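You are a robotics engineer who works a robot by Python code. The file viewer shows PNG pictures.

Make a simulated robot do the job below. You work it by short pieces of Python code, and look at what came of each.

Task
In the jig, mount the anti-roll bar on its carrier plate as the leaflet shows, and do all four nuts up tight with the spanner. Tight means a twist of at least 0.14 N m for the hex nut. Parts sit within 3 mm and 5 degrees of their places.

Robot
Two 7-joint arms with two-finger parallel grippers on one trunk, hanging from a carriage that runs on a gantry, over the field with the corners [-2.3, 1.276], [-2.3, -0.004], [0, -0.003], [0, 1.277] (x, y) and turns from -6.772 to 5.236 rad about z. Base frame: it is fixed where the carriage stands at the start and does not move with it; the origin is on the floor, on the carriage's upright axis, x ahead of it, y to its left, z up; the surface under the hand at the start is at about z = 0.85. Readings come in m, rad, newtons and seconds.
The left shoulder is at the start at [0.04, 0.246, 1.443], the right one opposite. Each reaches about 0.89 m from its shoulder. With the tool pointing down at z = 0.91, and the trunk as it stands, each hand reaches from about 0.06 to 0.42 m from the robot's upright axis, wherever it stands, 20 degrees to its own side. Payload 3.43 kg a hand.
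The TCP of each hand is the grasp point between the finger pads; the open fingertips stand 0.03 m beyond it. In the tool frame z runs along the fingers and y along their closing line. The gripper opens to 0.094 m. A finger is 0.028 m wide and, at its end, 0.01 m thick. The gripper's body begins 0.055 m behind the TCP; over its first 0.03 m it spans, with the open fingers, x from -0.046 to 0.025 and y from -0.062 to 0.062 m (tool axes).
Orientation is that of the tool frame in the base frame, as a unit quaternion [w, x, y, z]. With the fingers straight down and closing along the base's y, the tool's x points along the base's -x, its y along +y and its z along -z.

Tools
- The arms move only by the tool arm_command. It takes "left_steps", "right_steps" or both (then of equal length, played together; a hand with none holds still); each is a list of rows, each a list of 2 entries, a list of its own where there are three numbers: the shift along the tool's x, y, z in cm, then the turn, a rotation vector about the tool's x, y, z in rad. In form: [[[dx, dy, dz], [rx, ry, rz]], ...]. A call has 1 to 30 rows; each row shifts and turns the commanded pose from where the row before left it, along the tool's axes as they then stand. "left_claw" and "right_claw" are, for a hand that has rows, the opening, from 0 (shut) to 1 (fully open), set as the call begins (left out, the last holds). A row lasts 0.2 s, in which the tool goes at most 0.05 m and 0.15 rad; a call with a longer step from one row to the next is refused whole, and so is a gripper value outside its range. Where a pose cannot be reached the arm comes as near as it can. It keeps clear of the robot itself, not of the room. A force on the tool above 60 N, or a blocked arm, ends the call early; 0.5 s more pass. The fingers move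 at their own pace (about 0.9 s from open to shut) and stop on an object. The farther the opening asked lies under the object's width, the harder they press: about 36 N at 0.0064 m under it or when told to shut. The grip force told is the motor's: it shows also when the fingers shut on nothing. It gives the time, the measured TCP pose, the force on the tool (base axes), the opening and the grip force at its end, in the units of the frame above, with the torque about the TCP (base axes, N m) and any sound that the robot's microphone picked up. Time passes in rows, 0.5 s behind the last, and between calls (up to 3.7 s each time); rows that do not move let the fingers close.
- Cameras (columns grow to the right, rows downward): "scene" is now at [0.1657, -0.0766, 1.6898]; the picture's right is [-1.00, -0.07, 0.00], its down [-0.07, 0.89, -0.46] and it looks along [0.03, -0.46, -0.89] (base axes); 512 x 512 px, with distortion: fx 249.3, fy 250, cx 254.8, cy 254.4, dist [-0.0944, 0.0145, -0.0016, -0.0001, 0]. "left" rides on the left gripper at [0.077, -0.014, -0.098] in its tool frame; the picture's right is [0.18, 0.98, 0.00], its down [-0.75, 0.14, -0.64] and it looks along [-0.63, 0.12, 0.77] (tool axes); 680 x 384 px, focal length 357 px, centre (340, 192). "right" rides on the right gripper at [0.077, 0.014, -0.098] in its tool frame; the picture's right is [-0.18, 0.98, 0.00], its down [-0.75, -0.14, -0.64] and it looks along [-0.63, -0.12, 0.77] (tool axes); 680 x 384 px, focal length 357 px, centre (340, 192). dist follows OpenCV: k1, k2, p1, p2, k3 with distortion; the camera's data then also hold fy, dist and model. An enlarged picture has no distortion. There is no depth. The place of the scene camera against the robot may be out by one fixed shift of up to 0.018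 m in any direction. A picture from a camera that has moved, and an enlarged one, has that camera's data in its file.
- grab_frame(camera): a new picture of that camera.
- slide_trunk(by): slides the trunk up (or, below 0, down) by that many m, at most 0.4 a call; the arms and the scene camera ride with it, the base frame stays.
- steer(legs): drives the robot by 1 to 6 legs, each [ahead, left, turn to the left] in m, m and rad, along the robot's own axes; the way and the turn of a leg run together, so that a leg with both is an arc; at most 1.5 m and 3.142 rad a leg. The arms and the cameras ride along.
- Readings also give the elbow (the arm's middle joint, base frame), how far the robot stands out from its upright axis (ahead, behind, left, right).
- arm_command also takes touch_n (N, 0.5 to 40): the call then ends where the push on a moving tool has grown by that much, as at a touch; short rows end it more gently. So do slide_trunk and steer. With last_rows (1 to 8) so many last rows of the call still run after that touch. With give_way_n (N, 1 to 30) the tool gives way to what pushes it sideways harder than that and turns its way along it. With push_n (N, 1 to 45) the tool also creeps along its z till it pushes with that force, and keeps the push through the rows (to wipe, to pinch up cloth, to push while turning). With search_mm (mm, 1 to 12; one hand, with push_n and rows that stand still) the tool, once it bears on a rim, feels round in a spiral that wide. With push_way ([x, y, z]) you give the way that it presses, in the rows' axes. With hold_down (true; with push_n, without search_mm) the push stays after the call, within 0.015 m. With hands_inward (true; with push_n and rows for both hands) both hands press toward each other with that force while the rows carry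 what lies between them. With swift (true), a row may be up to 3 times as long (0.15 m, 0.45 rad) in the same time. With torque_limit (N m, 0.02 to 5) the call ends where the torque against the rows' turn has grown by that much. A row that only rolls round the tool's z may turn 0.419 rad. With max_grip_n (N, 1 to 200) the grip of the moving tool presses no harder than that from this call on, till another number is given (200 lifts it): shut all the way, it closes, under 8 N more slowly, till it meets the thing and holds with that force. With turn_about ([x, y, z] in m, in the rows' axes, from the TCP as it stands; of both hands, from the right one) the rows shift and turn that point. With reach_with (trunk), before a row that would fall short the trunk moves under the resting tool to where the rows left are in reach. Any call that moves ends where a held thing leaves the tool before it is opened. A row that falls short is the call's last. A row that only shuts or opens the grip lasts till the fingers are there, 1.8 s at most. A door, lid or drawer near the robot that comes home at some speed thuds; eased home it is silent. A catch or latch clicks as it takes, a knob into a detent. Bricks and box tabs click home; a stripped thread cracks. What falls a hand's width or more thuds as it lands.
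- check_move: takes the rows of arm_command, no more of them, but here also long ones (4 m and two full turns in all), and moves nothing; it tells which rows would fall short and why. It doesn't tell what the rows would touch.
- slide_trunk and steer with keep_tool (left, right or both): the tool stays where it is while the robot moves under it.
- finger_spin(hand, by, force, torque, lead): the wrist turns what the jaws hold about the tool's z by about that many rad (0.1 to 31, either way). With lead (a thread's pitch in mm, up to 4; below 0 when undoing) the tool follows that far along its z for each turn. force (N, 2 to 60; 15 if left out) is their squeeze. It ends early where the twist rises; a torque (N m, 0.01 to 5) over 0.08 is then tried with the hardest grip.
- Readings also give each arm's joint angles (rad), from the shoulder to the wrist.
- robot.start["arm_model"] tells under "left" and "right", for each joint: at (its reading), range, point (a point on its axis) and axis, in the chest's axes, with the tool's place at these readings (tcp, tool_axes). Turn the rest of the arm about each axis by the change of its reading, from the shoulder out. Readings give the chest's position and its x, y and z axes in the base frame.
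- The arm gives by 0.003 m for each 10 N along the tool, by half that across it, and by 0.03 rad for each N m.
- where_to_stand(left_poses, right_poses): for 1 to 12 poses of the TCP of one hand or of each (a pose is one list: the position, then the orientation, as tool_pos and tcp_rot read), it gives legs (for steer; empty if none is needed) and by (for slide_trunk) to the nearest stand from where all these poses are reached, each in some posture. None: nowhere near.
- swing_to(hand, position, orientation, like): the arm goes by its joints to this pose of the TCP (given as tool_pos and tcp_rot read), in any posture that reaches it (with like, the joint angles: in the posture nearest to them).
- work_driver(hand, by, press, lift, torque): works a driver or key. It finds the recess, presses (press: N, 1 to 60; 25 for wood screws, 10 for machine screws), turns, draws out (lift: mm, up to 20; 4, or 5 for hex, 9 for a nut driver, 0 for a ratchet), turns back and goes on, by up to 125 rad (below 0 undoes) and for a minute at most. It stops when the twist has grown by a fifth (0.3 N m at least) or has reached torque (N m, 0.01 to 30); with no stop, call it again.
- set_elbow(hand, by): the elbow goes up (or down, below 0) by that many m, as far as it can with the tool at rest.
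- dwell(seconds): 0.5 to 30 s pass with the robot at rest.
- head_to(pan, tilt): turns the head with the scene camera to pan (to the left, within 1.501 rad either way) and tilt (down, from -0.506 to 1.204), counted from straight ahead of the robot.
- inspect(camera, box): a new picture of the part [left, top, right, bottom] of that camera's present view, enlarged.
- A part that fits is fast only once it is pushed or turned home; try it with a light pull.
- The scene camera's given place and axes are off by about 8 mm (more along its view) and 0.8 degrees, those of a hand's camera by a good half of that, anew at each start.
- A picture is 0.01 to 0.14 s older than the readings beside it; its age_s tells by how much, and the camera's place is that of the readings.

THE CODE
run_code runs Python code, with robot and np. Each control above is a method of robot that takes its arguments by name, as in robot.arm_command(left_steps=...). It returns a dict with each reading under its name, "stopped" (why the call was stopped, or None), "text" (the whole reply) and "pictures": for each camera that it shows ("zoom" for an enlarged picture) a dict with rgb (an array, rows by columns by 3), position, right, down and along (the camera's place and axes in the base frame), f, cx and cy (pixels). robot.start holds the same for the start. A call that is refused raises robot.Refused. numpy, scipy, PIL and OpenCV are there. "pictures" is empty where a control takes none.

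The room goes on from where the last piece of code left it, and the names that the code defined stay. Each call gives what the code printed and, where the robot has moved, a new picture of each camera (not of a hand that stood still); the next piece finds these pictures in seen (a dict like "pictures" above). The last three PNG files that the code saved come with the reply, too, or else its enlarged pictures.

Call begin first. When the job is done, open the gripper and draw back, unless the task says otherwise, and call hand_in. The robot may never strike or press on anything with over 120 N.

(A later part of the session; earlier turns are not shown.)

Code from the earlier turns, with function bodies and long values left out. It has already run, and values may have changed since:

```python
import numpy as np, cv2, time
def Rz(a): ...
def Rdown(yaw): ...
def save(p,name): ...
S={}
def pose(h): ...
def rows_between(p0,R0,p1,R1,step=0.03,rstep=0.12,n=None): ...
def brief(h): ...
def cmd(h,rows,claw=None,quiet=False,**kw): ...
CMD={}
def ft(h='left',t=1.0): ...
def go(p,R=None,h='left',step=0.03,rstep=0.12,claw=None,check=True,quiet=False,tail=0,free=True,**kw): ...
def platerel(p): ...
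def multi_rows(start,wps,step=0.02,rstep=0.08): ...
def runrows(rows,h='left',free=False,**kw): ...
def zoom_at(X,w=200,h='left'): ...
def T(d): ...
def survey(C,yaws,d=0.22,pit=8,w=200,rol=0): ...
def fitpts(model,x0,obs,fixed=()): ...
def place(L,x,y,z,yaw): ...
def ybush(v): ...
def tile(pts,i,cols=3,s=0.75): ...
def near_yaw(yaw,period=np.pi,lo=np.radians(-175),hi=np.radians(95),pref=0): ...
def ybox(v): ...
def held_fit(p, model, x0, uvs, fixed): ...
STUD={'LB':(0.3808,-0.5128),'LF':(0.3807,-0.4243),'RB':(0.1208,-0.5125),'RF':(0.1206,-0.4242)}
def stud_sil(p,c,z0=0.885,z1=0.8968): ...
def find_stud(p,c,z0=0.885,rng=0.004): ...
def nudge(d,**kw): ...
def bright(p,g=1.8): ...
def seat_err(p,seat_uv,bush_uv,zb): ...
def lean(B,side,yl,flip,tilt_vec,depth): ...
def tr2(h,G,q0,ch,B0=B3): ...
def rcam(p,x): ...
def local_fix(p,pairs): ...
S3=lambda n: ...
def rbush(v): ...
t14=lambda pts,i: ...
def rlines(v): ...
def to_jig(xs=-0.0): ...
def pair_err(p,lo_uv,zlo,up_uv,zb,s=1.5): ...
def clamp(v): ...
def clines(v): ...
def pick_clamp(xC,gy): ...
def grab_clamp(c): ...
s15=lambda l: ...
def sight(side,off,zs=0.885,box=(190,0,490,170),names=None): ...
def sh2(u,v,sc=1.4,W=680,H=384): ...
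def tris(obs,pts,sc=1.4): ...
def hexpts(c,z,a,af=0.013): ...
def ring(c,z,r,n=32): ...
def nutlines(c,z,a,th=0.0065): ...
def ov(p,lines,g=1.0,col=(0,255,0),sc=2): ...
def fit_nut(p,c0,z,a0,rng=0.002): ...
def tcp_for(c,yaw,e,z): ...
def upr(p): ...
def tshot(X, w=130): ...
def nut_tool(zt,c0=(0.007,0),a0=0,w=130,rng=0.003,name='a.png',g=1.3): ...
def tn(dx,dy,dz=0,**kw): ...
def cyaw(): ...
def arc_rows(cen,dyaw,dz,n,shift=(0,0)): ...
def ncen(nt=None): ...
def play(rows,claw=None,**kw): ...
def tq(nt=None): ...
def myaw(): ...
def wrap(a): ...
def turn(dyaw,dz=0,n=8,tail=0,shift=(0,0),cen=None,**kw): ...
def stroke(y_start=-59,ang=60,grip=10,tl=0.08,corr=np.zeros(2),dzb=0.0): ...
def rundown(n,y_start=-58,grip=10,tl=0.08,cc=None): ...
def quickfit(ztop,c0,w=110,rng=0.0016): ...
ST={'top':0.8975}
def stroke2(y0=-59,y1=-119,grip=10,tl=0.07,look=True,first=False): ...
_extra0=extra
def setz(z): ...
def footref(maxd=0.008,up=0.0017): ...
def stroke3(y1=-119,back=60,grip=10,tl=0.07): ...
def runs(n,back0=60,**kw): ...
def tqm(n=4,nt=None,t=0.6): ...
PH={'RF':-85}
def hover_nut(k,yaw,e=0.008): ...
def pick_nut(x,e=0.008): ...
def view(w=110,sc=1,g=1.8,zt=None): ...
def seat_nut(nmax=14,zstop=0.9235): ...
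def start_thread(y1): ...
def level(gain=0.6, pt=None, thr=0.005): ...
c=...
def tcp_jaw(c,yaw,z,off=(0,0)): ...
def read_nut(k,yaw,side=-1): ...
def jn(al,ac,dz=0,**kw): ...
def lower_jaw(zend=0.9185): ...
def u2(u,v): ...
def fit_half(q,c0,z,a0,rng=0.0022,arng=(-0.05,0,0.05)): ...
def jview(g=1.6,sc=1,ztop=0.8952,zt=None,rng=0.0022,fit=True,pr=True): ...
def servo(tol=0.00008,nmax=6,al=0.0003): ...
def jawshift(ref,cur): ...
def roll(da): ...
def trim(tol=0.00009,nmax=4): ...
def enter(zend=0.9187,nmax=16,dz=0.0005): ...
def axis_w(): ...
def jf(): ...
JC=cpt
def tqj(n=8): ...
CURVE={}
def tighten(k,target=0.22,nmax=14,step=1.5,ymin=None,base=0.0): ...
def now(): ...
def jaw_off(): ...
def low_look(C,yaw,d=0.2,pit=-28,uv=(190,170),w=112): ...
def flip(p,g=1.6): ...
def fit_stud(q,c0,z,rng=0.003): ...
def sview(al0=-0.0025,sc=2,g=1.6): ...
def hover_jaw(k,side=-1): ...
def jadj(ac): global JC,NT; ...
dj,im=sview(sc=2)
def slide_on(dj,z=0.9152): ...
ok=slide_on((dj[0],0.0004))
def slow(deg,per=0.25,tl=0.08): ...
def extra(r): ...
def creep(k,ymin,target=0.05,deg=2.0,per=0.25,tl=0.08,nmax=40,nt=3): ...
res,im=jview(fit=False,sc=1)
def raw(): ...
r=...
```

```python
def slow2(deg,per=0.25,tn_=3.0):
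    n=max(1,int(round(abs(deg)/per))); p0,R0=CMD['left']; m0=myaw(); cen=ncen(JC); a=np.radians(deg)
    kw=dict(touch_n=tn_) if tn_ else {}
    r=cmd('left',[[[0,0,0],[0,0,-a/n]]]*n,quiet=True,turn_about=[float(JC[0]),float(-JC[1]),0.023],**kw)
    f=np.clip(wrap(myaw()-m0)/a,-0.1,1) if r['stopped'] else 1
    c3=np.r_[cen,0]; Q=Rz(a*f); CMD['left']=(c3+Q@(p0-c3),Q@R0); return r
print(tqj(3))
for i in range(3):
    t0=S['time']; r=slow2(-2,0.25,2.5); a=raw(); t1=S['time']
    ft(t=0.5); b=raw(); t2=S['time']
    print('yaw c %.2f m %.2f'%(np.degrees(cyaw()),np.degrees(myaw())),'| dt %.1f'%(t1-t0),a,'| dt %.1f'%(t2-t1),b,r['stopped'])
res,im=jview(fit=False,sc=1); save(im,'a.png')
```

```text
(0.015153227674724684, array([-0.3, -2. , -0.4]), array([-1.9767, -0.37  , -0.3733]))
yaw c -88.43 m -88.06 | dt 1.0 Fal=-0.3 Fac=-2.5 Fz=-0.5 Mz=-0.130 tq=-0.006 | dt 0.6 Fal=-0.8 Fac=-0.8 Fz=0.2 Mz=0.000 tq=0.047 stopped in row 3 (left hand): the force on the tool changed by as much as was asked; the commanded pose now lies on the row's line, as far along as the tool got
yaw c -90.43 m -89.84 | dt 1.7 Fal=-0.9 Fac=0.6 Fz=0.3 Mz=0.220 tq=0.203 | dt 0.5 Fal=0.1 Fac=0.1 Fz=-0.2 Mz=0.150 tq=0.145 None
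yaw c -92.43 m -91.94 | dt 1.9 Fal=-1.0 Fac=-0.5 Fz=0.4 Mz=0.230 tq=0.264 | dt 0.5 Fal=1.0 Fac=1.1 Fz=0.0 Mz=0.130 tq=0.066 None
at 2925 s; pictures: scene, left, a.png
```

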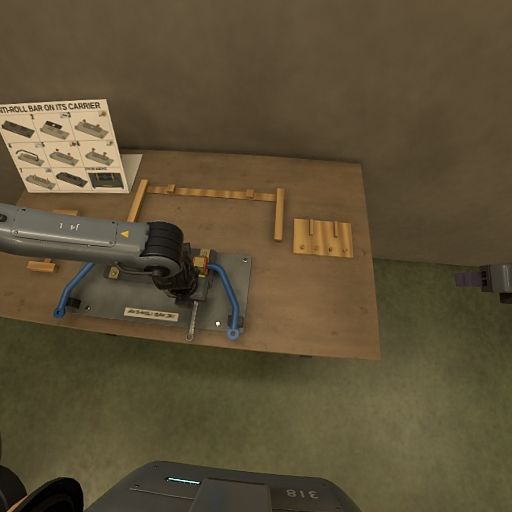

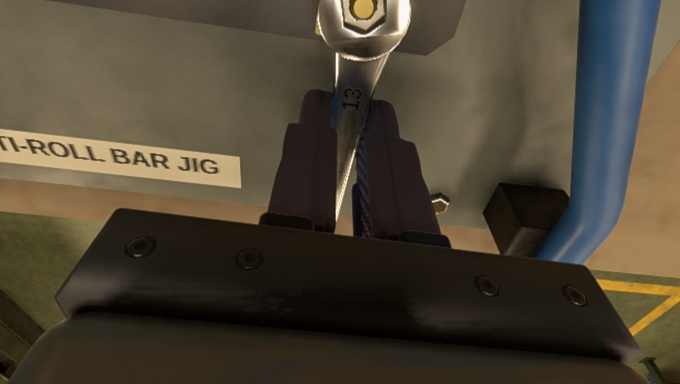

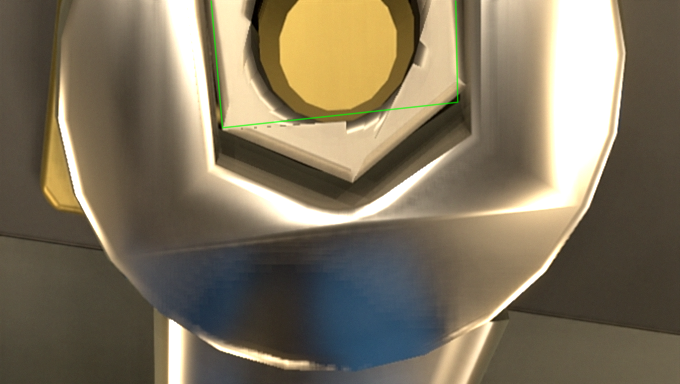

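```python
def step2(deg=-1.5,tn_=None):
    r=slow2(deg,0.25,tn_); a=raw(); v=tq(JC); ft(t=0.5); b=raw()
    print('yaw c %.2f m %.2f'%(np.degrees(cyaw()),np.degrees(myaw())),'|',a,'|',b,'STOP' if r['stopped'] else ''); return v
step2(-1.5)
print(tqj(3))
```

```text
yaw c -93.93 m -93.32 | Fal=-0.1 Fac=0.1 Fz=-0.5 Mz=0.200 tq=0.195 | Fal=-0.8 Fac=1.7 Fz=-0.3 Mz=0.050 tq=-0.023 
(0.007350677527113998, array([ 0.2,  0.8, -0.2]), array([ 0.8667, -0.0133, -0.2133]))
at 2929 s; pictures: scene
```

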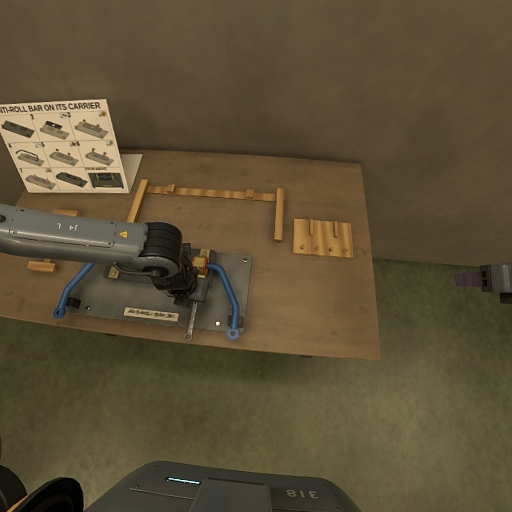

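```python
RFyaw=np.degrees(myaw()); PH['RF']=RFyaw+15.7+2
jaw_off(); print(brief('left'), PH)
```

```text
left: p=[ 0.1152 -0.358   0.9844] yaw=-93.6 z=[ 0.0028 -0.0001 -1.    ] F=[-0.7, 0.1, -0.7] M=[-0.05, -0.02, 0.02] open=0.0141 grip=36.0 q=[1.843, 0.616, -2.11, 2.208, -1.136, -0.037, -0.112] stopped=None {'RF': np.float64(-75.94817236820715), 'RB': 96, 'LF': -81, 'LB': 78}
at 2935 s; pictures: scene, left
```

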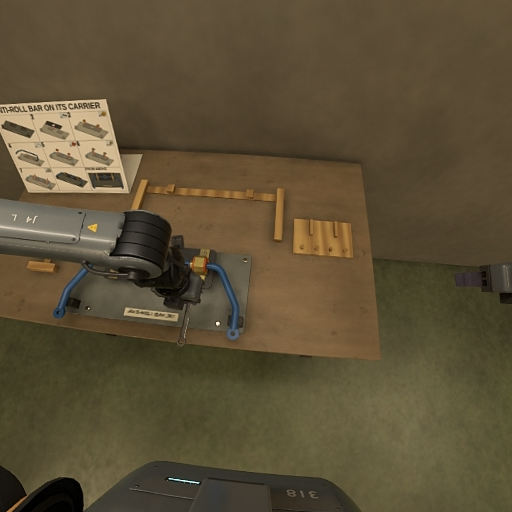

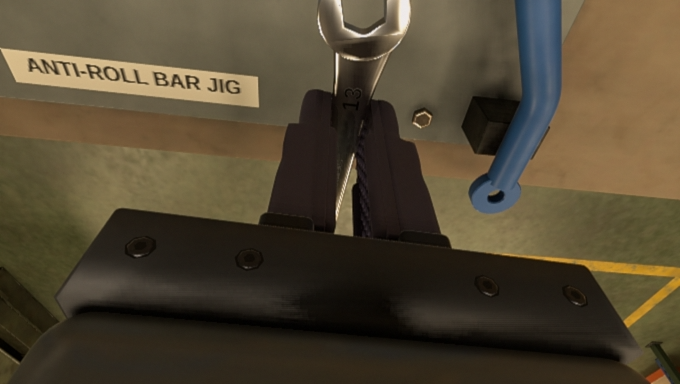

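```python
x,im=read_nut('RF',-92,-1); save(im,'a.png'); print(brief('left'))
```

```text
left: p=[ 0.1545 -0.3893  0.9694] yaw=-91.9 z=[-0.0014 -0.0014 -1.    ] F=[0.8, 0.2, -0.2] M=[-0.01, 0.01, -0.01] open=0.0141 grip=36.0 q=[1.831, 0.7, -2.162, 2.11, -1.107, -0.037, -0.264] stopped=None dev mm=[ 0.6 -0.7  0.9] mrad=[-1.  1. -0.]
RF [ 0.1211 -0.4259] -74.2 2.2
left: p=[ 0.1545 -0.3893  0.9694] yaw=-91.9 z=[-0.0014 -0.0014 -1.    ] F=[0.8, 0.2, -0.2] M=[-0.01, 0.01, -0.01] open=0.0141 grip=36.0 q=[1.831, 0.7, -2.162, 2.11, -1.107, -0.037, -0.264] stopped=None
at 2937 s; pictures: scene, left, a.png
```

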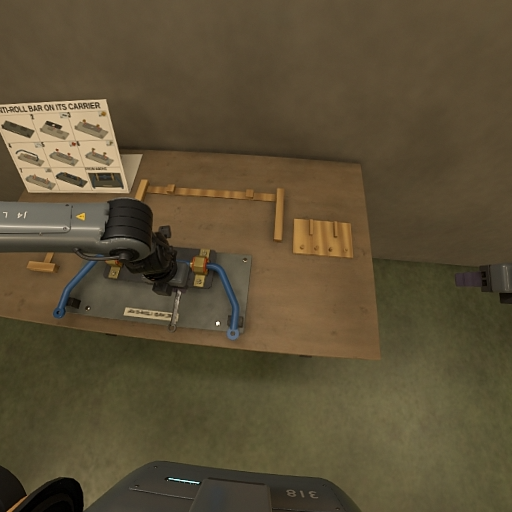

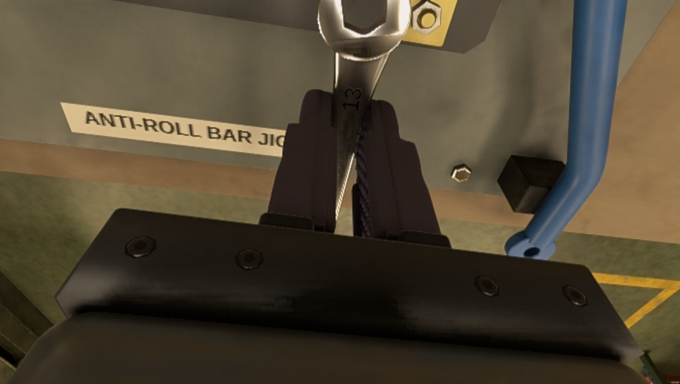

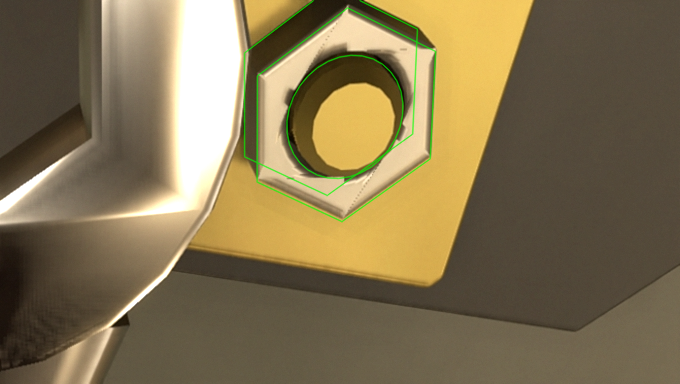

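```python
p0=CMD['left'][0]; go([p0[0],p0[1],1.02],step=0.01,quiet=True)
to_jig(0.0)
go(tcp_jaw(STUD['LF'],-96.7,1.02,(-0.012,-0.034)),Rdown(np.radians(-96.7)),step=0.02,rstep=0.06)
dj=hover_jaw('LF',side=-1); print(dj,brief('left'))
```

```text
stand [-0.0016, -0.0047, -1.569] [-0.0019, 0.0009, 1.3094]
left: p=[ 0.4169 -0.391   1.0188] yaw=-96.5 z=[ 0.0015  0.0013 -1.    ] F=[-0.6, -0.8, -0.7] M=[-0.01, 0.05, -0.02] open=0.0141 grip=35.9 q=[2.087, 1.272, -2.272, 2.016, -1.325, 0.044, -0.988] stopped=None dev mm=[ 0.2 -0.1 -0.5] mrad=[ 1. -2.  2.]
left: p=[ 0.4162 -0.3905  0.9689] yaw=-96.8 z=[ 0.0027 -0.003  -1.    ] F=[0.2, 0.1, 0.1] M=[-0.04, 0.01, -0.01] open=0.0141 grip=36.3 q=[1.927, 1.251, -2.253, 1.969, -1.213, -0.03, -1.021] stopped=None dev mm=[-0.3  0.5  0.6] mrad=[-2. -2. -1.]
LF [ 0.3797 -0.4246] -79.9 2.24
left: p=[ 0.3828 -0.3765  0.9273] yaw=-95.4 z=[ 0.0013 -0.0015 -1.    ] F=[-0.6, -0.2, -0.4] M=[-0.06, 0.0, 0.0] open=0.0141 grip=36.0 q=[1.717, 1.215, -2.138, 2.009, -1.157, -0.133, -0.916] stopped=None dev mm=[-0.7  0.9 -0.6] mrad=[-1. -1.  3.]
stud vs jaw: along -1.33 across -0.01 score 0.44
(np.float64(-0.0013282721882855592), np.float64(-7.3440625605151886e-06)) left: p=[ 0.3828 -0.3765  0.9273] yaw=-95.4 z=[ 0.0013 -0.0015 -1.    ] F=[-0.3, 0.1, 0.0] M=[-0.01, -0.01, -0.01] open=0.0141 grip=36.4 q=[1.719, 1.213, -2.138, 2.009, -1.157, -0.133, -0.916] stopped=None
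at 2949 s; pictures: scene, right, left, a.png, b.png
```

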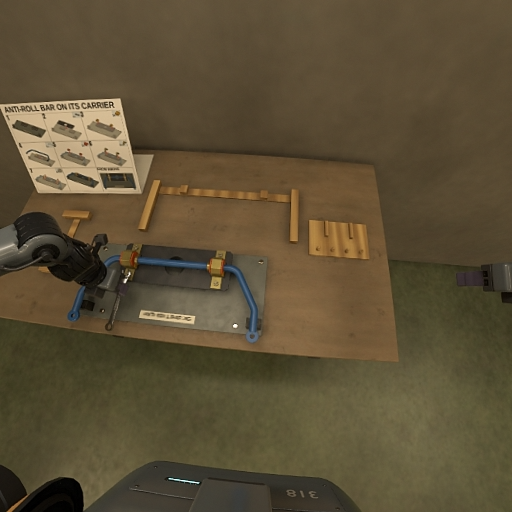

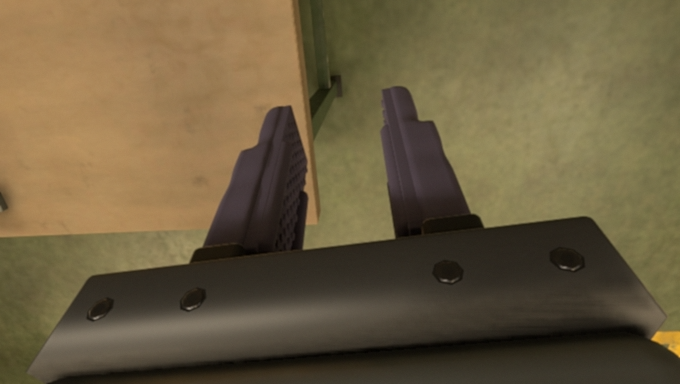

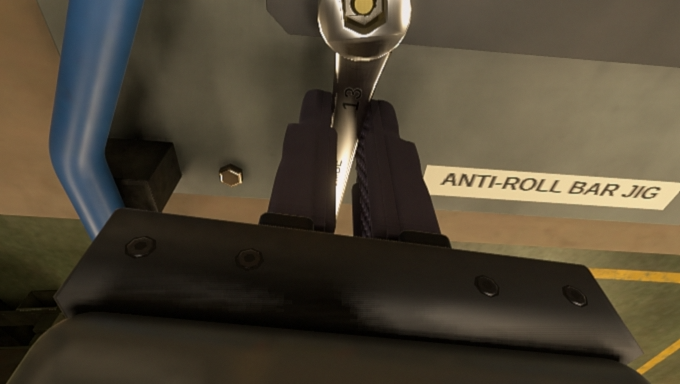

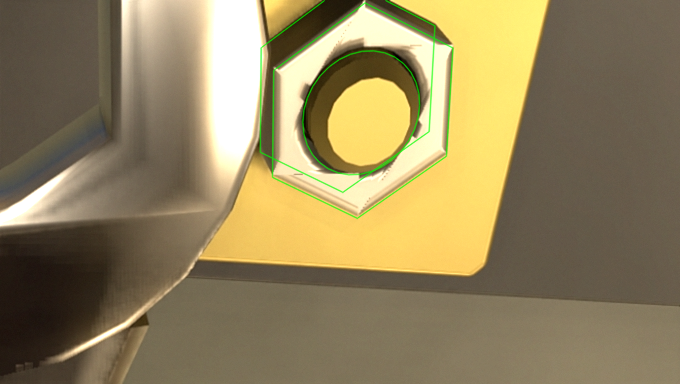

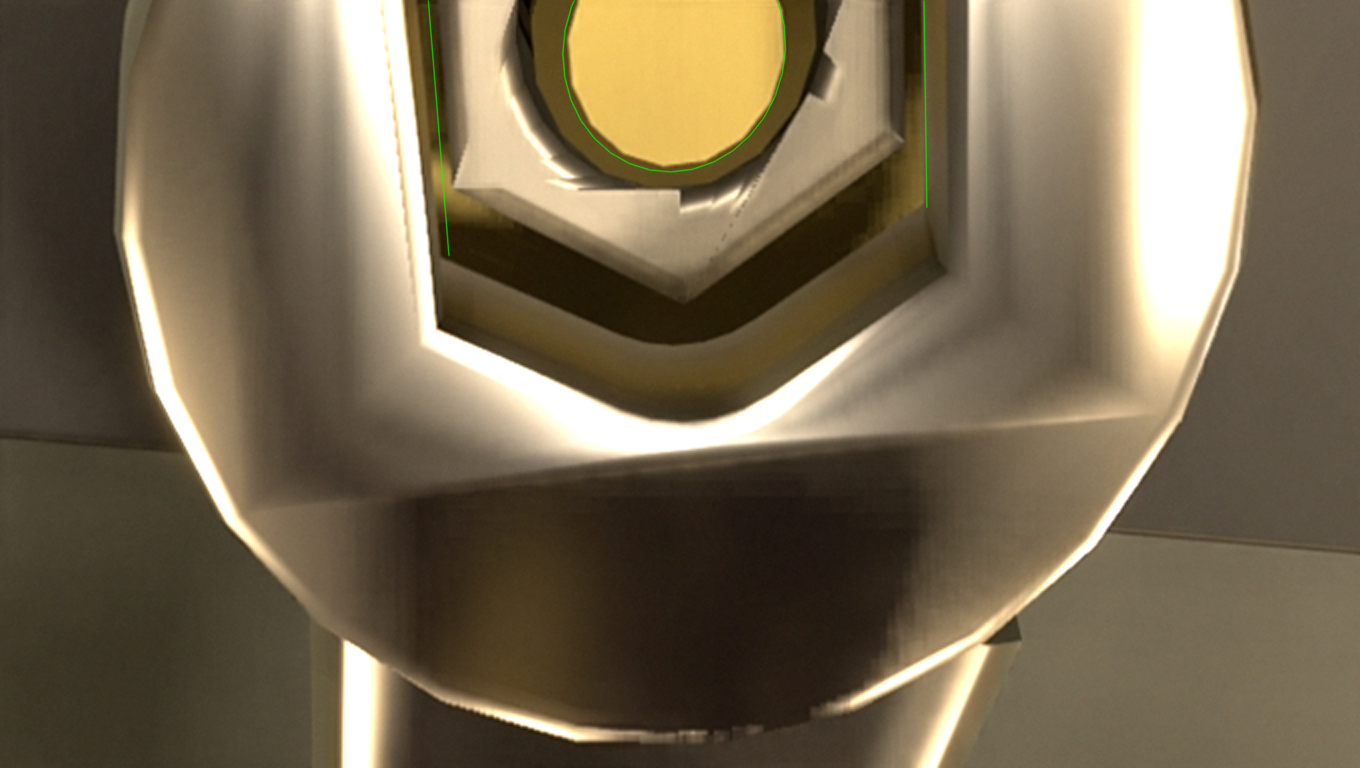

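```python
ok=slide_on((dj[0],dj[1]),z=0.9152); print(ok,brief('left'))
res,im=jview(fit=False,sc=1); save(im,'a.png')
```

```text
advanced 0.9 mm [-0.5  0.3 -0.3] stop
advanced 15.1 mm [-1.2 -0.9  0.9] stop
True left: p=[ 0.3835 -0.3757  0.9138] yaw=-95.7 z=[-0.0059 -0.0054 -1.    ] F=[-1.1, 1.0, 0.9] M=[-0.07, 0.07, -0.07] open=0.0137 grip=36.5 q=[1.674, 1.216, -2.129, 1.995, -1.124, -0.15, -0.941] stopped=None
at 2965 s; pictures: scene, left, a.png
```

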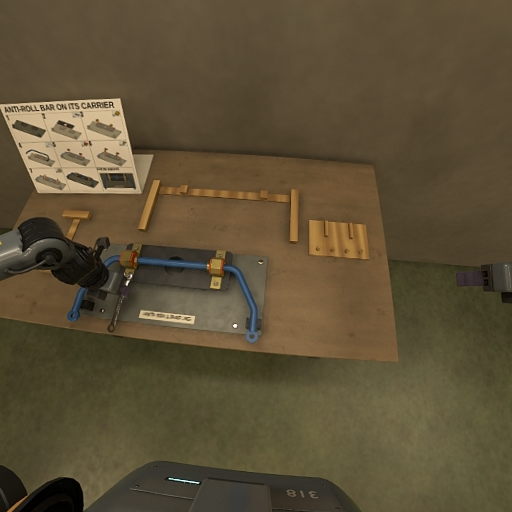

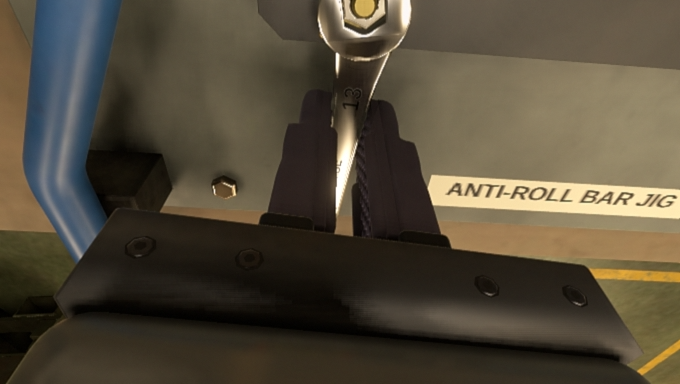

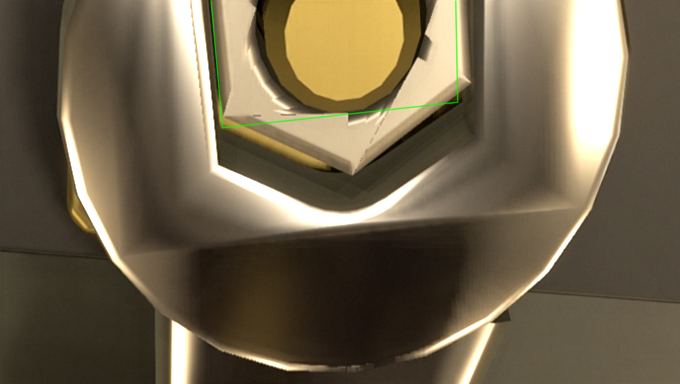

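```python
LOG={}
def creep2(k,ymin,target=0.2,deg=2.0,nmax=40):
    L=LOG.setdefault(k,[]); cur=[]
    for i in range(nmax):
        if np.degrees(cyaw())-deg<ymin: print('range end'); return 'range'
        r=slow2(-deg,0.25,9); a=raw(); v=tq(JC); F1=np.array(S['left_ft_force'])
        ft(t=0.5); b=raw(); F=np.array(S['left_mean force'])
        L.append((np.degrees(myaw()),v)); cur.append(v)
        print('yaw %.1f z %.4f'%(np.degrees(myaw()),pose('left')[0][2]),'|',a,'|',b,'STOP' if r['stopped'] else '')
        if r['stopped'] or np.linalg.norm(F)>9: return 'force'
        if v>0.32 or (len(cur)>=3 and np.mean(cur[-3:])>=target and min(cur[-2:])>0.16): return 'twist'
        if np.hypot(*F[:2])>1.8: nudge(np.r_[np.clip(F[:2]*0.00007,-0.0003,0.0003),0],quiet=True)
    return 'n'
print(creep2('LF',-114))
res,im=jview(fit=False,sc=1); save(im,'a.png')
```

```text
yaw -97.7 z 0.9138 | Fal=0.7 Fac=-1.3 Fz=1.1 Mz=-0.080 tq=-0.025 | Fal=-0.1 Fac=-0.8 Fz=0.6 Mz=-0.040 tq=-0.001 
yaw -99.7 z 0.9147 | Fal=0.3 Fac=-2.1 Fz=-1.1 Mz=-0.050 tq=0.050 | Fal=-0.8 Fac=-1.6 Fz=-1.4 Mz=-0.060 tq=0.027 
yaw -101.6 z 0.9152 | Fal=-0.1 Fac=-1.4 Fz=1.0 Mz=-0.080 tq=-0.012 | Fal=0.4 Fac=-2.2 Fz=-0.7 Mz=-0.090 tq=0.012 
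yaw -103.6 z 0.9147 | Fal=1.1 Fac=-2.9 Fz=0.1 Mz=-0.140 tq=-0.011 | Fal=0.7 Fac=-2.1 Fz=-0.3 Mz=-0.120 tq=-0.026 
yaw -105.5 z 0.9146 | Fal=-1.0 Fac=-1.6 Fz=-0.2 Mz=-0.120 tq=-0.032 | Fal=-1.5 Fac=-2.4 Fz=-0.4 Mz=-0.110 tq=0.022 
yaw -107.4 z 0.9133 | Fal=-0.6 Fac=-0.5 Fz=-0.3 Mz=0.030 tq=0.061 | Fal=0.1 Fac=-0.5 Fz=-1.2 Mz=0.000 tq=0.023 
yaw -109.5 z 0.9151 | Fal=-0.3 Fac=-3.0 Fz=-1.9 Mz=-0.110 tq=0.038 | Fal=-0.2 Fac=-1.5 Fz=-1.2 Mz=-0.100 tq=-0.025 
yaw -111.8 z 0.9132 | Fal=0.1 Fac=-1.8 Fz=0.3 Mz=-0.080 tq=0.005 | Fal=-0.5 Fac=-2.0 Fz=-0.7 Mz=-0.070 tq=0.030 
yaw -113.8 z 0.9151 | Fal=0.4 Fac=-3.0 Fz=-1.0 Mz=-0.130 tq=0.008 | Fal=0.5 Fac=-2.0 Fz=-0.9 Mz=-0.040 tq=0.048 
range end
range
at 2988 s; pictures: scene, left, a.png
```

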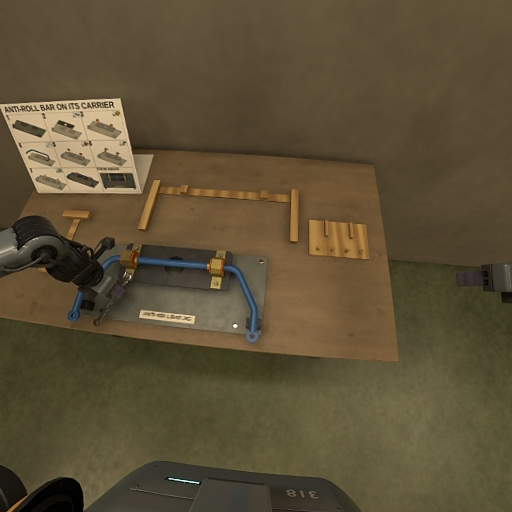

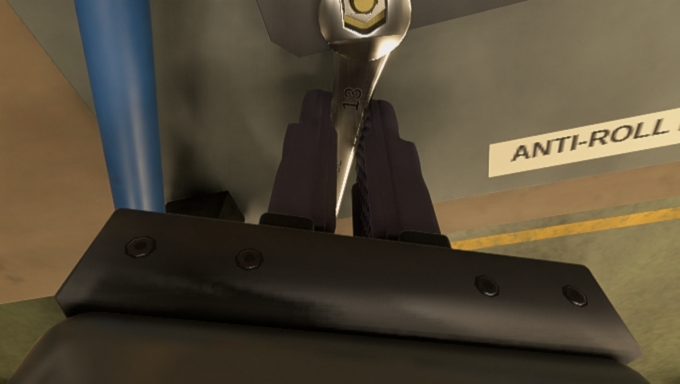

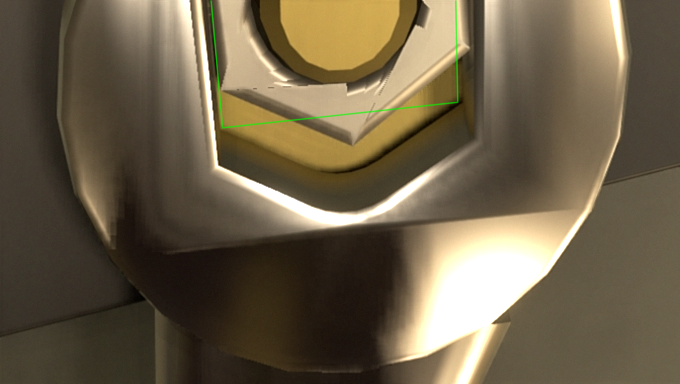

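```python
jn(0.0012,-0.0002,step=0.0004,quiet=True)
print(creep2('LF',-120.5))
res,im=jview(fit=False,sc=1); save(im,'a.png')
```

```text
yaw -115.6 z 0.9144 | Fal=-1.5 Fac=-2.4 Fz=0.7 Mz=-0.080 tq=0.052 | Fal=-1.3 Fac=-2.5 Fz=0.8 Mz=-0.100 tq=0.032 
yaw -117.6 z 0.9137 | Fal=0.5 Fac=-1.2 Fz=-0.5 Mz=-0.030 tq=0.024 | Fal=0.2 Fac=-1.8 Fz=0.0 Mz=-0.040 tq=0.044 
yaw -119.6 z 0.9145 | Fal=-0.6 Fac=0.3 Fz=0.8 Mz=0.020 tq=0.014 | Fal=-0.4 Fac=0.1 Fz=0.8 Mz=0.030 tq=0.030 
range end
range
at 2997 s; pictures: scene, left, a.png
```

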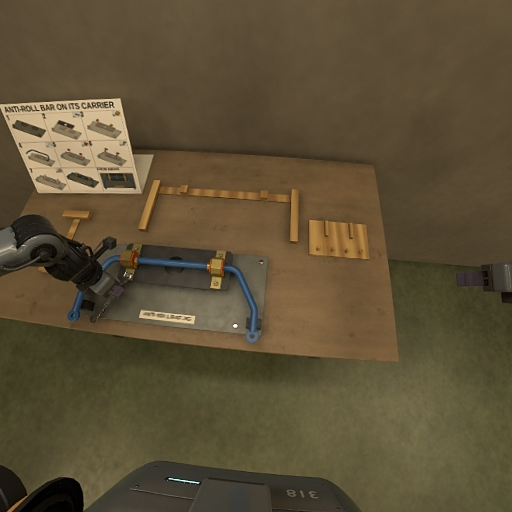

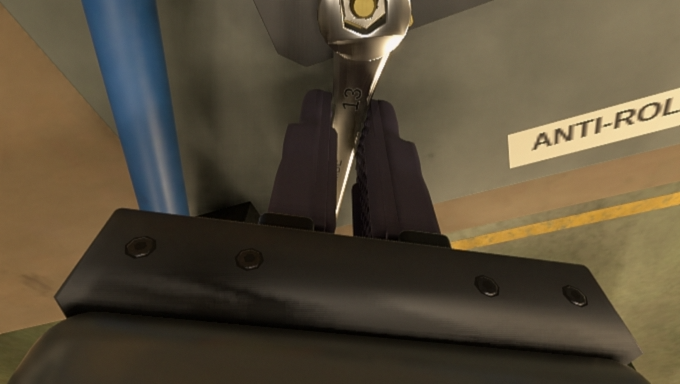

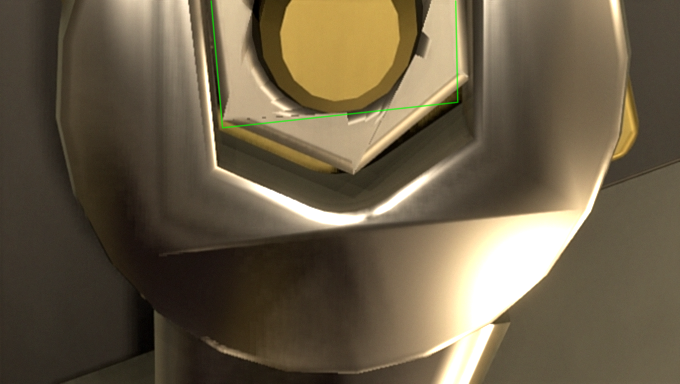

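```python
PH['LF']=np.degrees(myaw())+15.7+2+60
jaw_off()
dj=hover_jaw('LF',side=-1); print(dj,brief('left'))
```

```text
left: p=[ 0.3867 -0.3757  0.9686] yaw=-57.7 z=[-0.0019 -0.0035 -1.    ] F=[-0.2, 0.0, -0.7] M=[0.0, -0.02, 0.01] open=0.0137 grip=36.2 q=[1.744, 1.271, -2.026, 2.058, -1.286, -0.091, -0.25] stopped=None dev mm=[-0.6  0.2  0.4] mrad=[-1.  2. -1.]
LF [ 0.3816 -0.4252] -42.5 2.28
left: p=[ 0.353  -0.3864  0.9285] yaw=-58.2 z=[-0.0025  0.0037 -1.    ] F=[0.5, 0.1, -0.6] M=[-0.02, -0.02, -0.01] open=0.0137 grip=36.1 q=[1.688, 1.138, -2.093, 2.012, -1.173, -0.126, -0.183] stopped=None dev mm=[-1.3 -0.8  0.4] mrad=[ 2.  1. -0.]
stud vs jaw: along -4.49 across 0.30 score 0.34
(np.float64(-0.004493033604346923), np.float64(0.0003005279553451097)) left: p=[ 0.353  -0.3864  0.9288] yaw=-58.2 z=[-0.0025  0.0037 -1.    ] F=[0.3, 0.7, -1.1] M=[-0.07, 0.0, -0.03] open=0.0137 grip=36.0 q=[1.689, 1.14, -2.093, 2.012, -1.173, -0.124, -0.183] stopped=None
at 3013 s; pictures: scene, left, a.png, b.png
```

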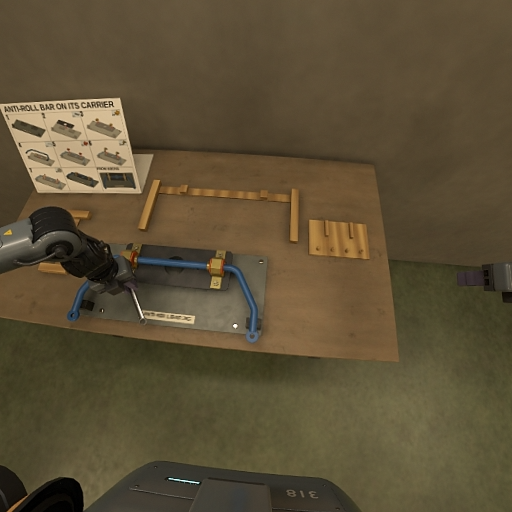

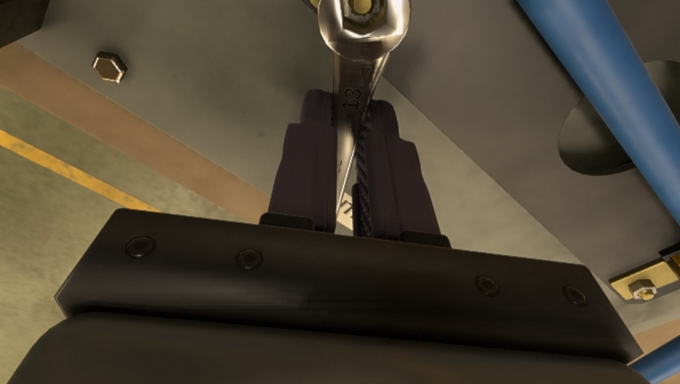

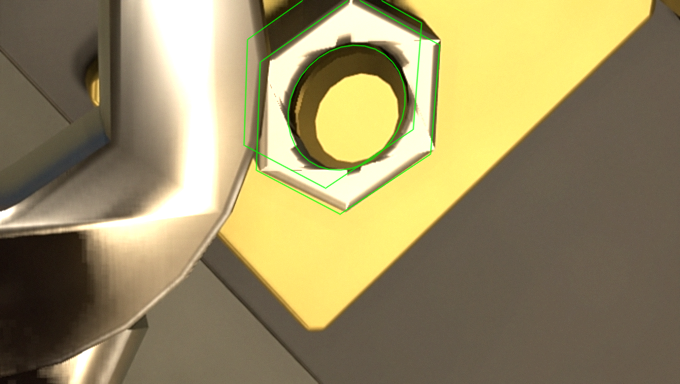

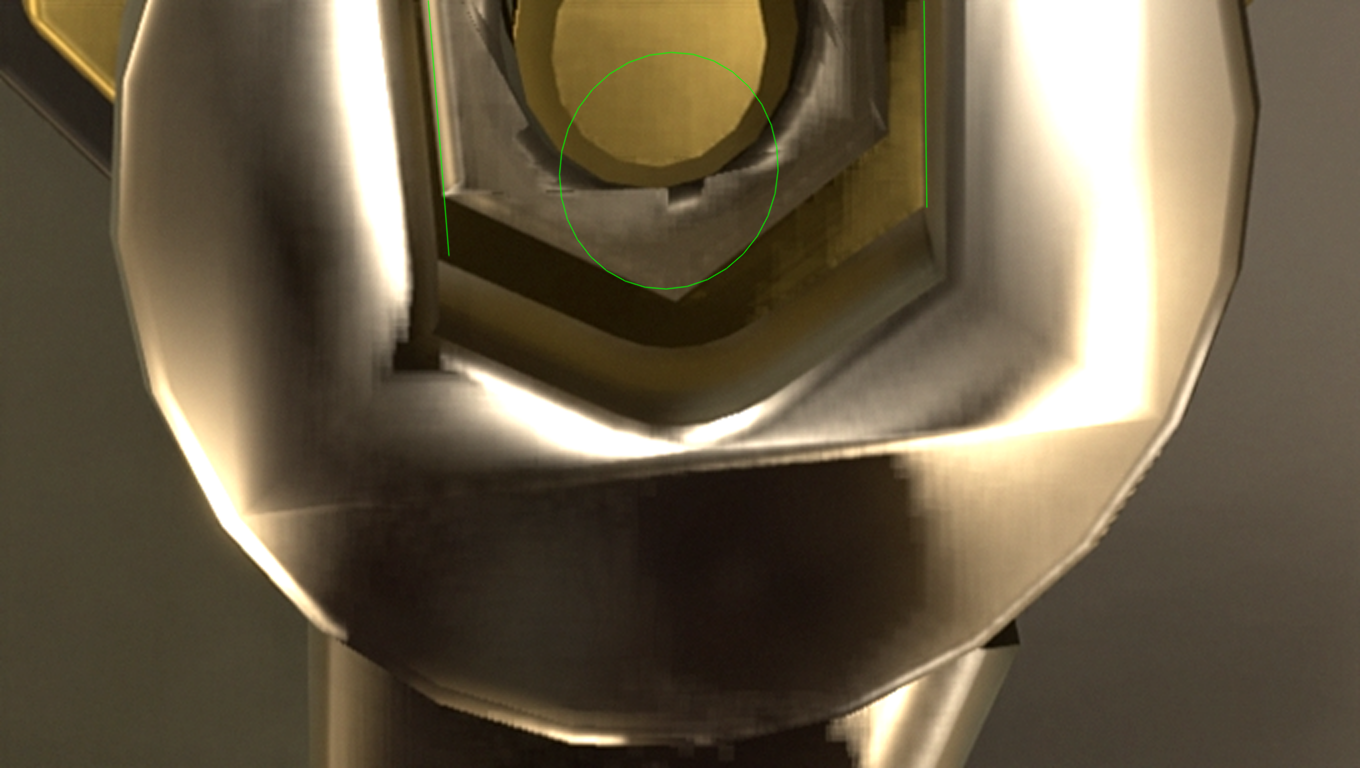

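```python
ok=slide_on((-0.0013,0.0004),z=0.9155); print(ok,brief('left'))
res,im=jview(fit=False,sc=1); save(im,'a.png')
```

```text
advanced 12.9 mm [-0.1 -2.3 -0.5] stop
advanced 14.6 mm [-0.8 -1.3 -0.4] stop
True left: p=[ 0.3525 -0.3843  0.9156] yaw=-58.2 z=[-0.0062  0.0012 -1.    ] F=[-1.5, -0.4, -0.4] M=[0.0, 0.04, -0.09] open=0.0137 grip=36.0 q=[1.644, 1.134, -2.084, 1.997, -1.145, -0.145, -0.199] stopped=None
at 3029 s; pictures: scene, left, a.png
```

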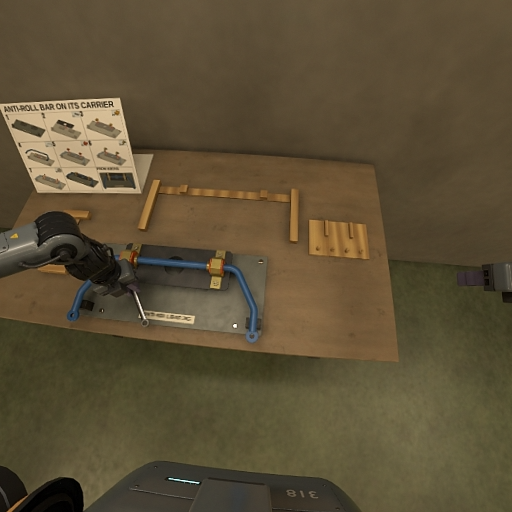

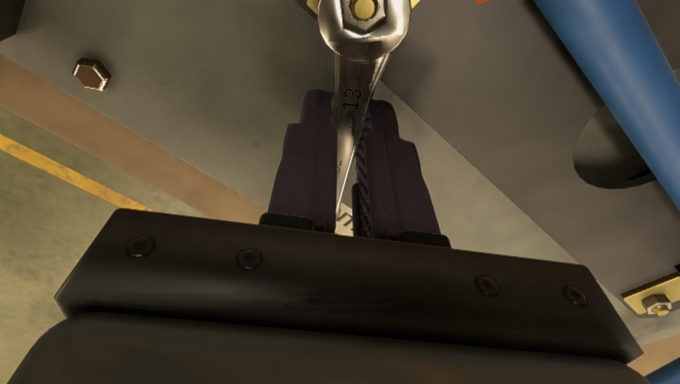

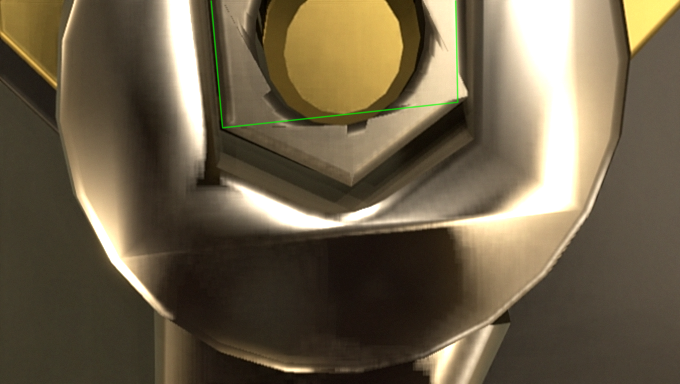

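```python
print(creep2('LF',-119,nmax=14))
res,im=jview(fit=False,sc=1); save(im,'a.png')
```

```text
yaw -60.1 z 0.9142 | Fal=-1.5 Fac=-0.3 Fz=0.5 Mz=-0.030 tq=0.003 | Fal=-0.9 Fac=-1.2 Fz=0.6 Mz=-0.030 tq=0.038 
yaw -62.0 z 0.9154 | Fal=-0.4 Fac=-2.5 Fz=-1.9 Mz=-0.080 tq=0.044 | Fal=-1.0 Fac=-1.5 Fz=-1.3 Mz=-0.080 tq=0.004 
yaw -64.0 z 0.9150 | Fal=-0.6 Fac=-1.0 Fz=-1.8 Mz=-0.080 tq=-0.023 | Fal=-1.3 Fac=-1.2 Fz=-1.6 Mz=-0.090 tq=-0.017 
yaw -66.0 z 0.9160 | Fal=-0.2 Fac=-1.9 Fz=-1.8 Mz=-0.050 tq=0.042 | Fal=-1.5 Fac=-1.1 Fz=0.0 Mz=-0.070 tq=-0.002 
yaw -67.7 z 0.9155 | Fal=-0.4 Fac=-1.0 Fz=-0.8 Mz=0.000 tq=0.051 | Fal=-0.3 Fac=-1.2 Fz=0.0 Mz=-0.030 tq=0.029 
yaw -70.2 z 0.9138 | Fal=-0.9 Fac=-2.1 Fz=-0.5 Mz=-0.010 tq=0.099 | Fal=-0.7 Fac=-1.3 Fz=0.3 Mz=-0.030 tq=0.037 
yaw -71.9 z 0.9148 | Fal=0.4 Fac=-1.8 Fz=-1.0 Mz=-0.020 tq=0.062 | Fal=0.6 Fac=-2.7 Fz=-0.9 Mz=-0.080 tq=0.042 
yaw -74.2 z 0.9160 | Fal=-1.2 Fac=-1.7 Fz=-0.4 Mz=0.020 tq=0.116 | Fal=-0.6 Fac=-1.4 Fz=-1.8 Mz=-0.040 tq=0.033 
yaw -76.2 z 0.9162 | Fal=-0.8 Fac=-1.8 Fz=0.1 Mz=-0.030 tq=0.067 | Fal=-0.3 Fac=-1.2 Fz=0.6 Mz=-0.080 tq=-0.019 
yaw -77.8 z 0.9148 | Fal=0.3 Fac=-2.4 Fz=-3.2 Mz=-0.010 tq=0.103 | Fal=-0.1 Fac=-0.8 Fz=-1.9 Mz=-0.070 tq=-0.033 
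yaw -79.9 z 0.9154 | Fal=-1.0 Fac=-1.9 Fz=-0.6 Mz=0.020 tq=0.120 | Fal=-0.7 Fac=-1.3 Fz=-1.2 Mz=-0.030 tq=0.041 
yaw -82.0 z 0.9158 | Fal=-0.7 Fac=-2.1 Fz=0.7 Mz=0.040 tq=0.148 | Fal=-0.5 Fac=-1.1 Fz=0.4 Mz=-0.050 tq=0.008 
yaw -84.2 z 0.9152 | Fal=-0.2 Fac=-2.3 Fz=0.0 Mz=0.060 tq=0.172 | Fal=-1.3 Fac=-1.5 Fz=-0.1 Mz=-0.020 tq=0.067 
yaw -86.0 z 0.9147 | Fal=-0.1 Fac=-1.5 Fz=1.1 Mz=0.080 tq=0.156 | Fal=-1.5 Fac=-1.9 Fz=0.6 Mz=-0.060 tq=0.048 
n
at 3064 s; pictures: scene, left, a.png
```

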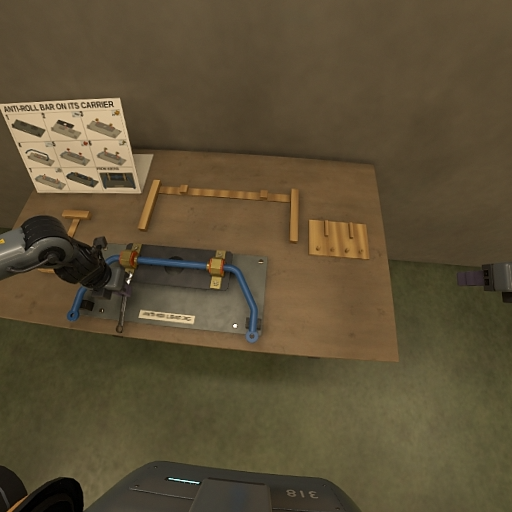

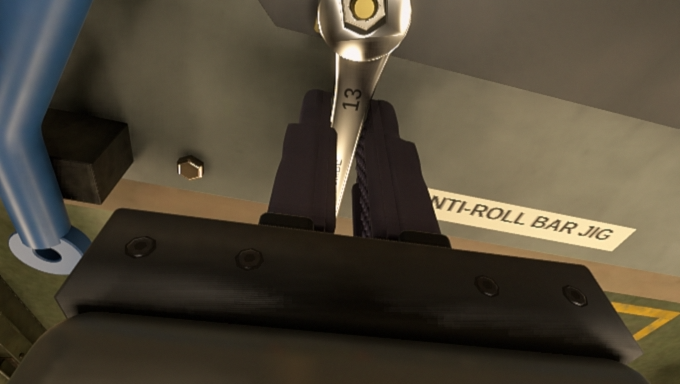

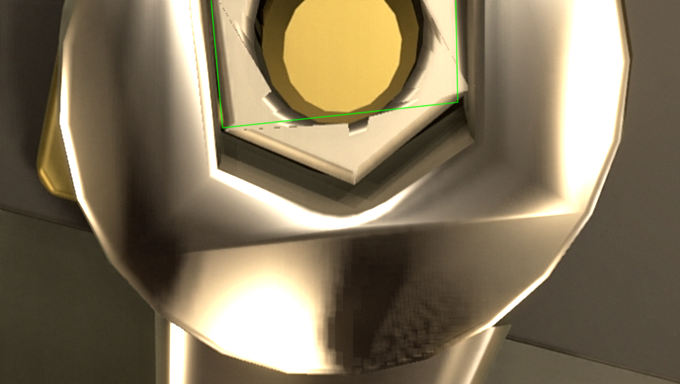

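```python
print(creep2('LF',-119,nmax=6))
res,im=jview(fit=False,sc=1); save(im,'a.png')
```

```text
yaw -88.1 z 0.9144 | Fal=0.8 Fac=-2.1 Fz=-1.9 Mz=-0.050 tq=0.044 | Fal=0.5 Fac=-0.9 Fz=-2.1 Mz=-0.030 tq=0.007 
yaw -89.9 z 0.9149 | Fal=-0.1 Fac=-1.5 Fz=0.2 Mz=0.010 tq=0.084 | Fal=-0.2 Fac=-2.0 Fz=1.3 Mz=-0.070 tq=0.029 
yaw -91.9 z 0.9148 | Fal=-0.1 Fac=-1.4 Fz=0.4 Mz=0.010 tq=0.079 | Fal=-0.0 Fac=-1.4 Fz=0.2 Mz=-0.040 tq=0.029 
yaw -93.8 z 0.9145 | Fal=-2.7 Fac=-2.1 Fz=1.2 Mz=0.070 tq=0.201 | Fal=-2.2 Fac=-1.7 Fz=1.3 Mz=-0.010 tq=0.096 
yaw -95.9 z 0.9162 | Fal=1.3 Fac=-1.0 Fz=-2.9 Mz=0.160 tq=0.195 | Fal=0.7 Fac=-0.8 Fz=-2.7 Mz=0.040 tq=0.072 
yaw -98.1 z 0.9152 | Fal=-1.6 Fac=0.7 Fz=-1.7 Mz=0.140 tq=0.124 | Fal=-1.8 Fac=0.5 Fz=-2.6 Mz=0.010 tq=0.004 
n
at 3079 s; pictures: scene, left, a.png
```

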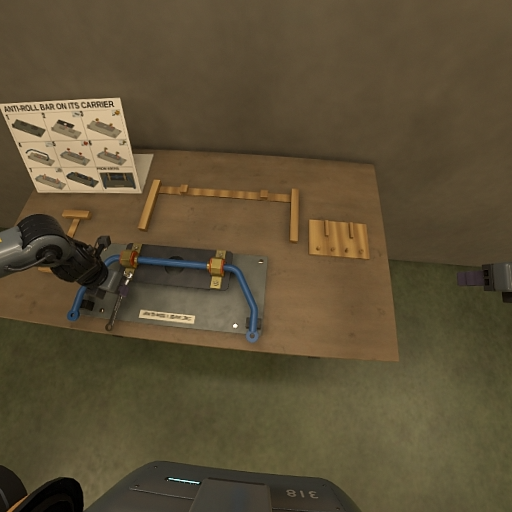

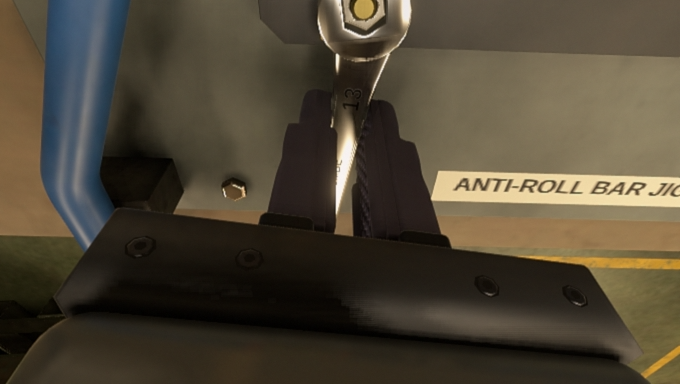

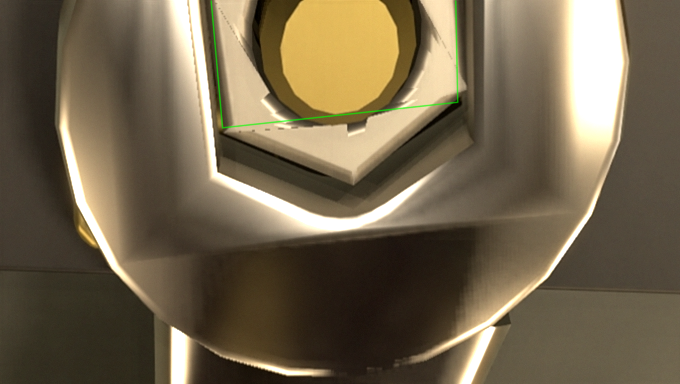

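```python
def quick(deg=-1.5,per=1.5):
    r=slow2(deg,per,None); a=raw(); v=tq(JC); t1=S['time']; ft(t=0.5); b=raw()
    print('yaw c %.2f m %.2f'%(np.degrees(cyaw()),np.degrees(myaw())),'|',a,'| %.1fs'%(S['time']-t1),b,'STOP' if r['stopped'] else ''); return v
quick(-1.5); quick(-1.5)
```

```text
yaw c -99.65 m -99.57 | Fal=-1.9 Fac=-0.9 Fz=-0.5 Mz=0.190 tq=0.255 | 0.5s Fal=-0.3 Fac=-1.6 Fz=-2.3 Mz=0.020 tq=0.099 
yaw c -101.15 m -101.03 | Fal=-1.4 Fac=-1.1 Fz=-0.2 Mz=0.150 tq=0.218 | 0.5s Fal=-2.8 Fac=-1.3 Fz=0.5 Mz=0.100 tq=0.193
at 3081 s; pictures: scene
```

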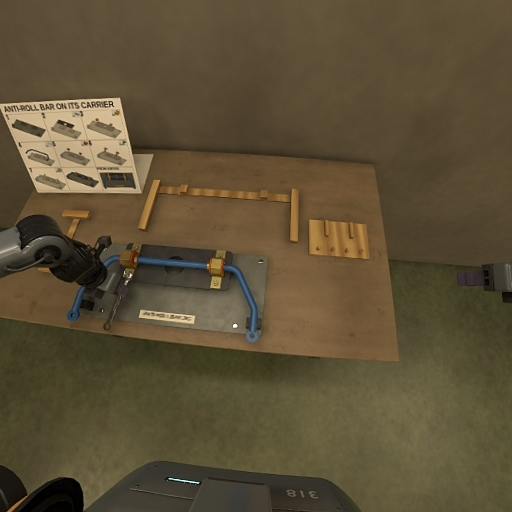

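```python
PH['LF']=np.degrees(myaw())+15.7+2
jaw_off(); p0=CMD['left'][0]; go([p0[0],p0[1],1.02],step=0.01,quiet=True); print(brief('left'))
def chk(poses):
    p0,R0=CMD['left']; rows=[]
    for p,y in poses:
        R=Rdown(np.radians(y)); rows+=rows_between(p0,R0,np.array(p,float),R,0.2,0.9); p0,R0=np.array(p,float),R
    c=robot.check_move(left_steps=rows); print(len(rows),c['text'])
c=STUD['LB']
chk([((0.36,-0.45,1.02),-10),(tcp_jaw(c,60,1.02),60),(tcp_jaw(c,122,1.0,(-0.012,-0.034)),122),(tcp_jaw(c,122,0.968,(-0.012,-0.034)),122),(tcp_jaw(c,122,0.915,(0.016,0.004)),122),(tcp_jaw(c,122,0.915),122),(tcp_jaw(c,90,0.915),90),(tcp_jaw(c,58,0.915),58)])
```

```text
Traceback (most recent call last):
  File "code233", line 3, in <module>
    jaw_off(); p0=CMD['left'][0]; go([p0[0],p0[1],1.02],step=0.01,quiet=True); print(brief('left'))
    ~~~~~~~^^
  File "code211", line 4, in jaw_off
    F=np.array(S['left_mean force']); r=jn(-0.016,0,step=0.001,touch_n=6,quiet=True); assert not r['stopped'],r['stopped']
                                                                                             ^^^^^^^^^^^^^^^^
AssertionError: stopped in row 5 (left hand): the force on the tool changed by as much as was asked; the commanded pose now lies on the row's line, as far along as the tool got
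at 3082 s; pictures: scene
```

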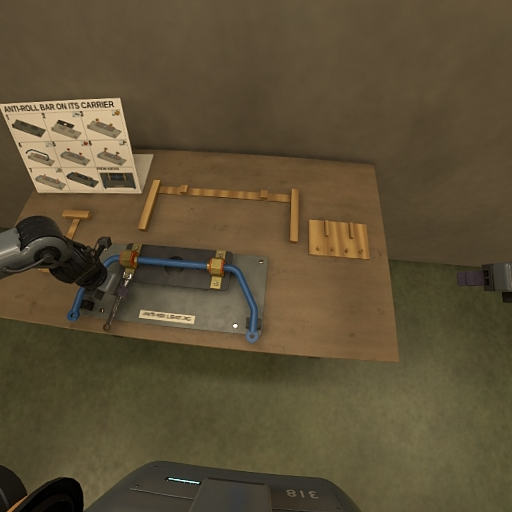

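```python
print(raw()); print(tqj(3)); print(brief('left'))
res,im=jview(fit=False,sc=1); save(im,'a.png')
```

```text
Fal=0.1 Fac=-0.5 Fz=-0.4 Mz=-0.010 tq=0.014
(-0.006577619305350356, array([-0.2,  0.4, -1. ]), array([ 0.37  ,  0.1967, -0.95  ]))
left: p=[ 0.387  -0.3743  0.9144] yaw=-101.0 z=[-0.001   0.0044 -1.    ] F=[0.5, -0.4, -1.1] M=[-0.03, 0.0, 0.02] open=0.0136 grip=36.0 q=[1.676, 1.22, -2.121, 1.99, -1.141, -0.141, -1.04] stopped=None
at 3084 s; pictures: scene, a.png
```

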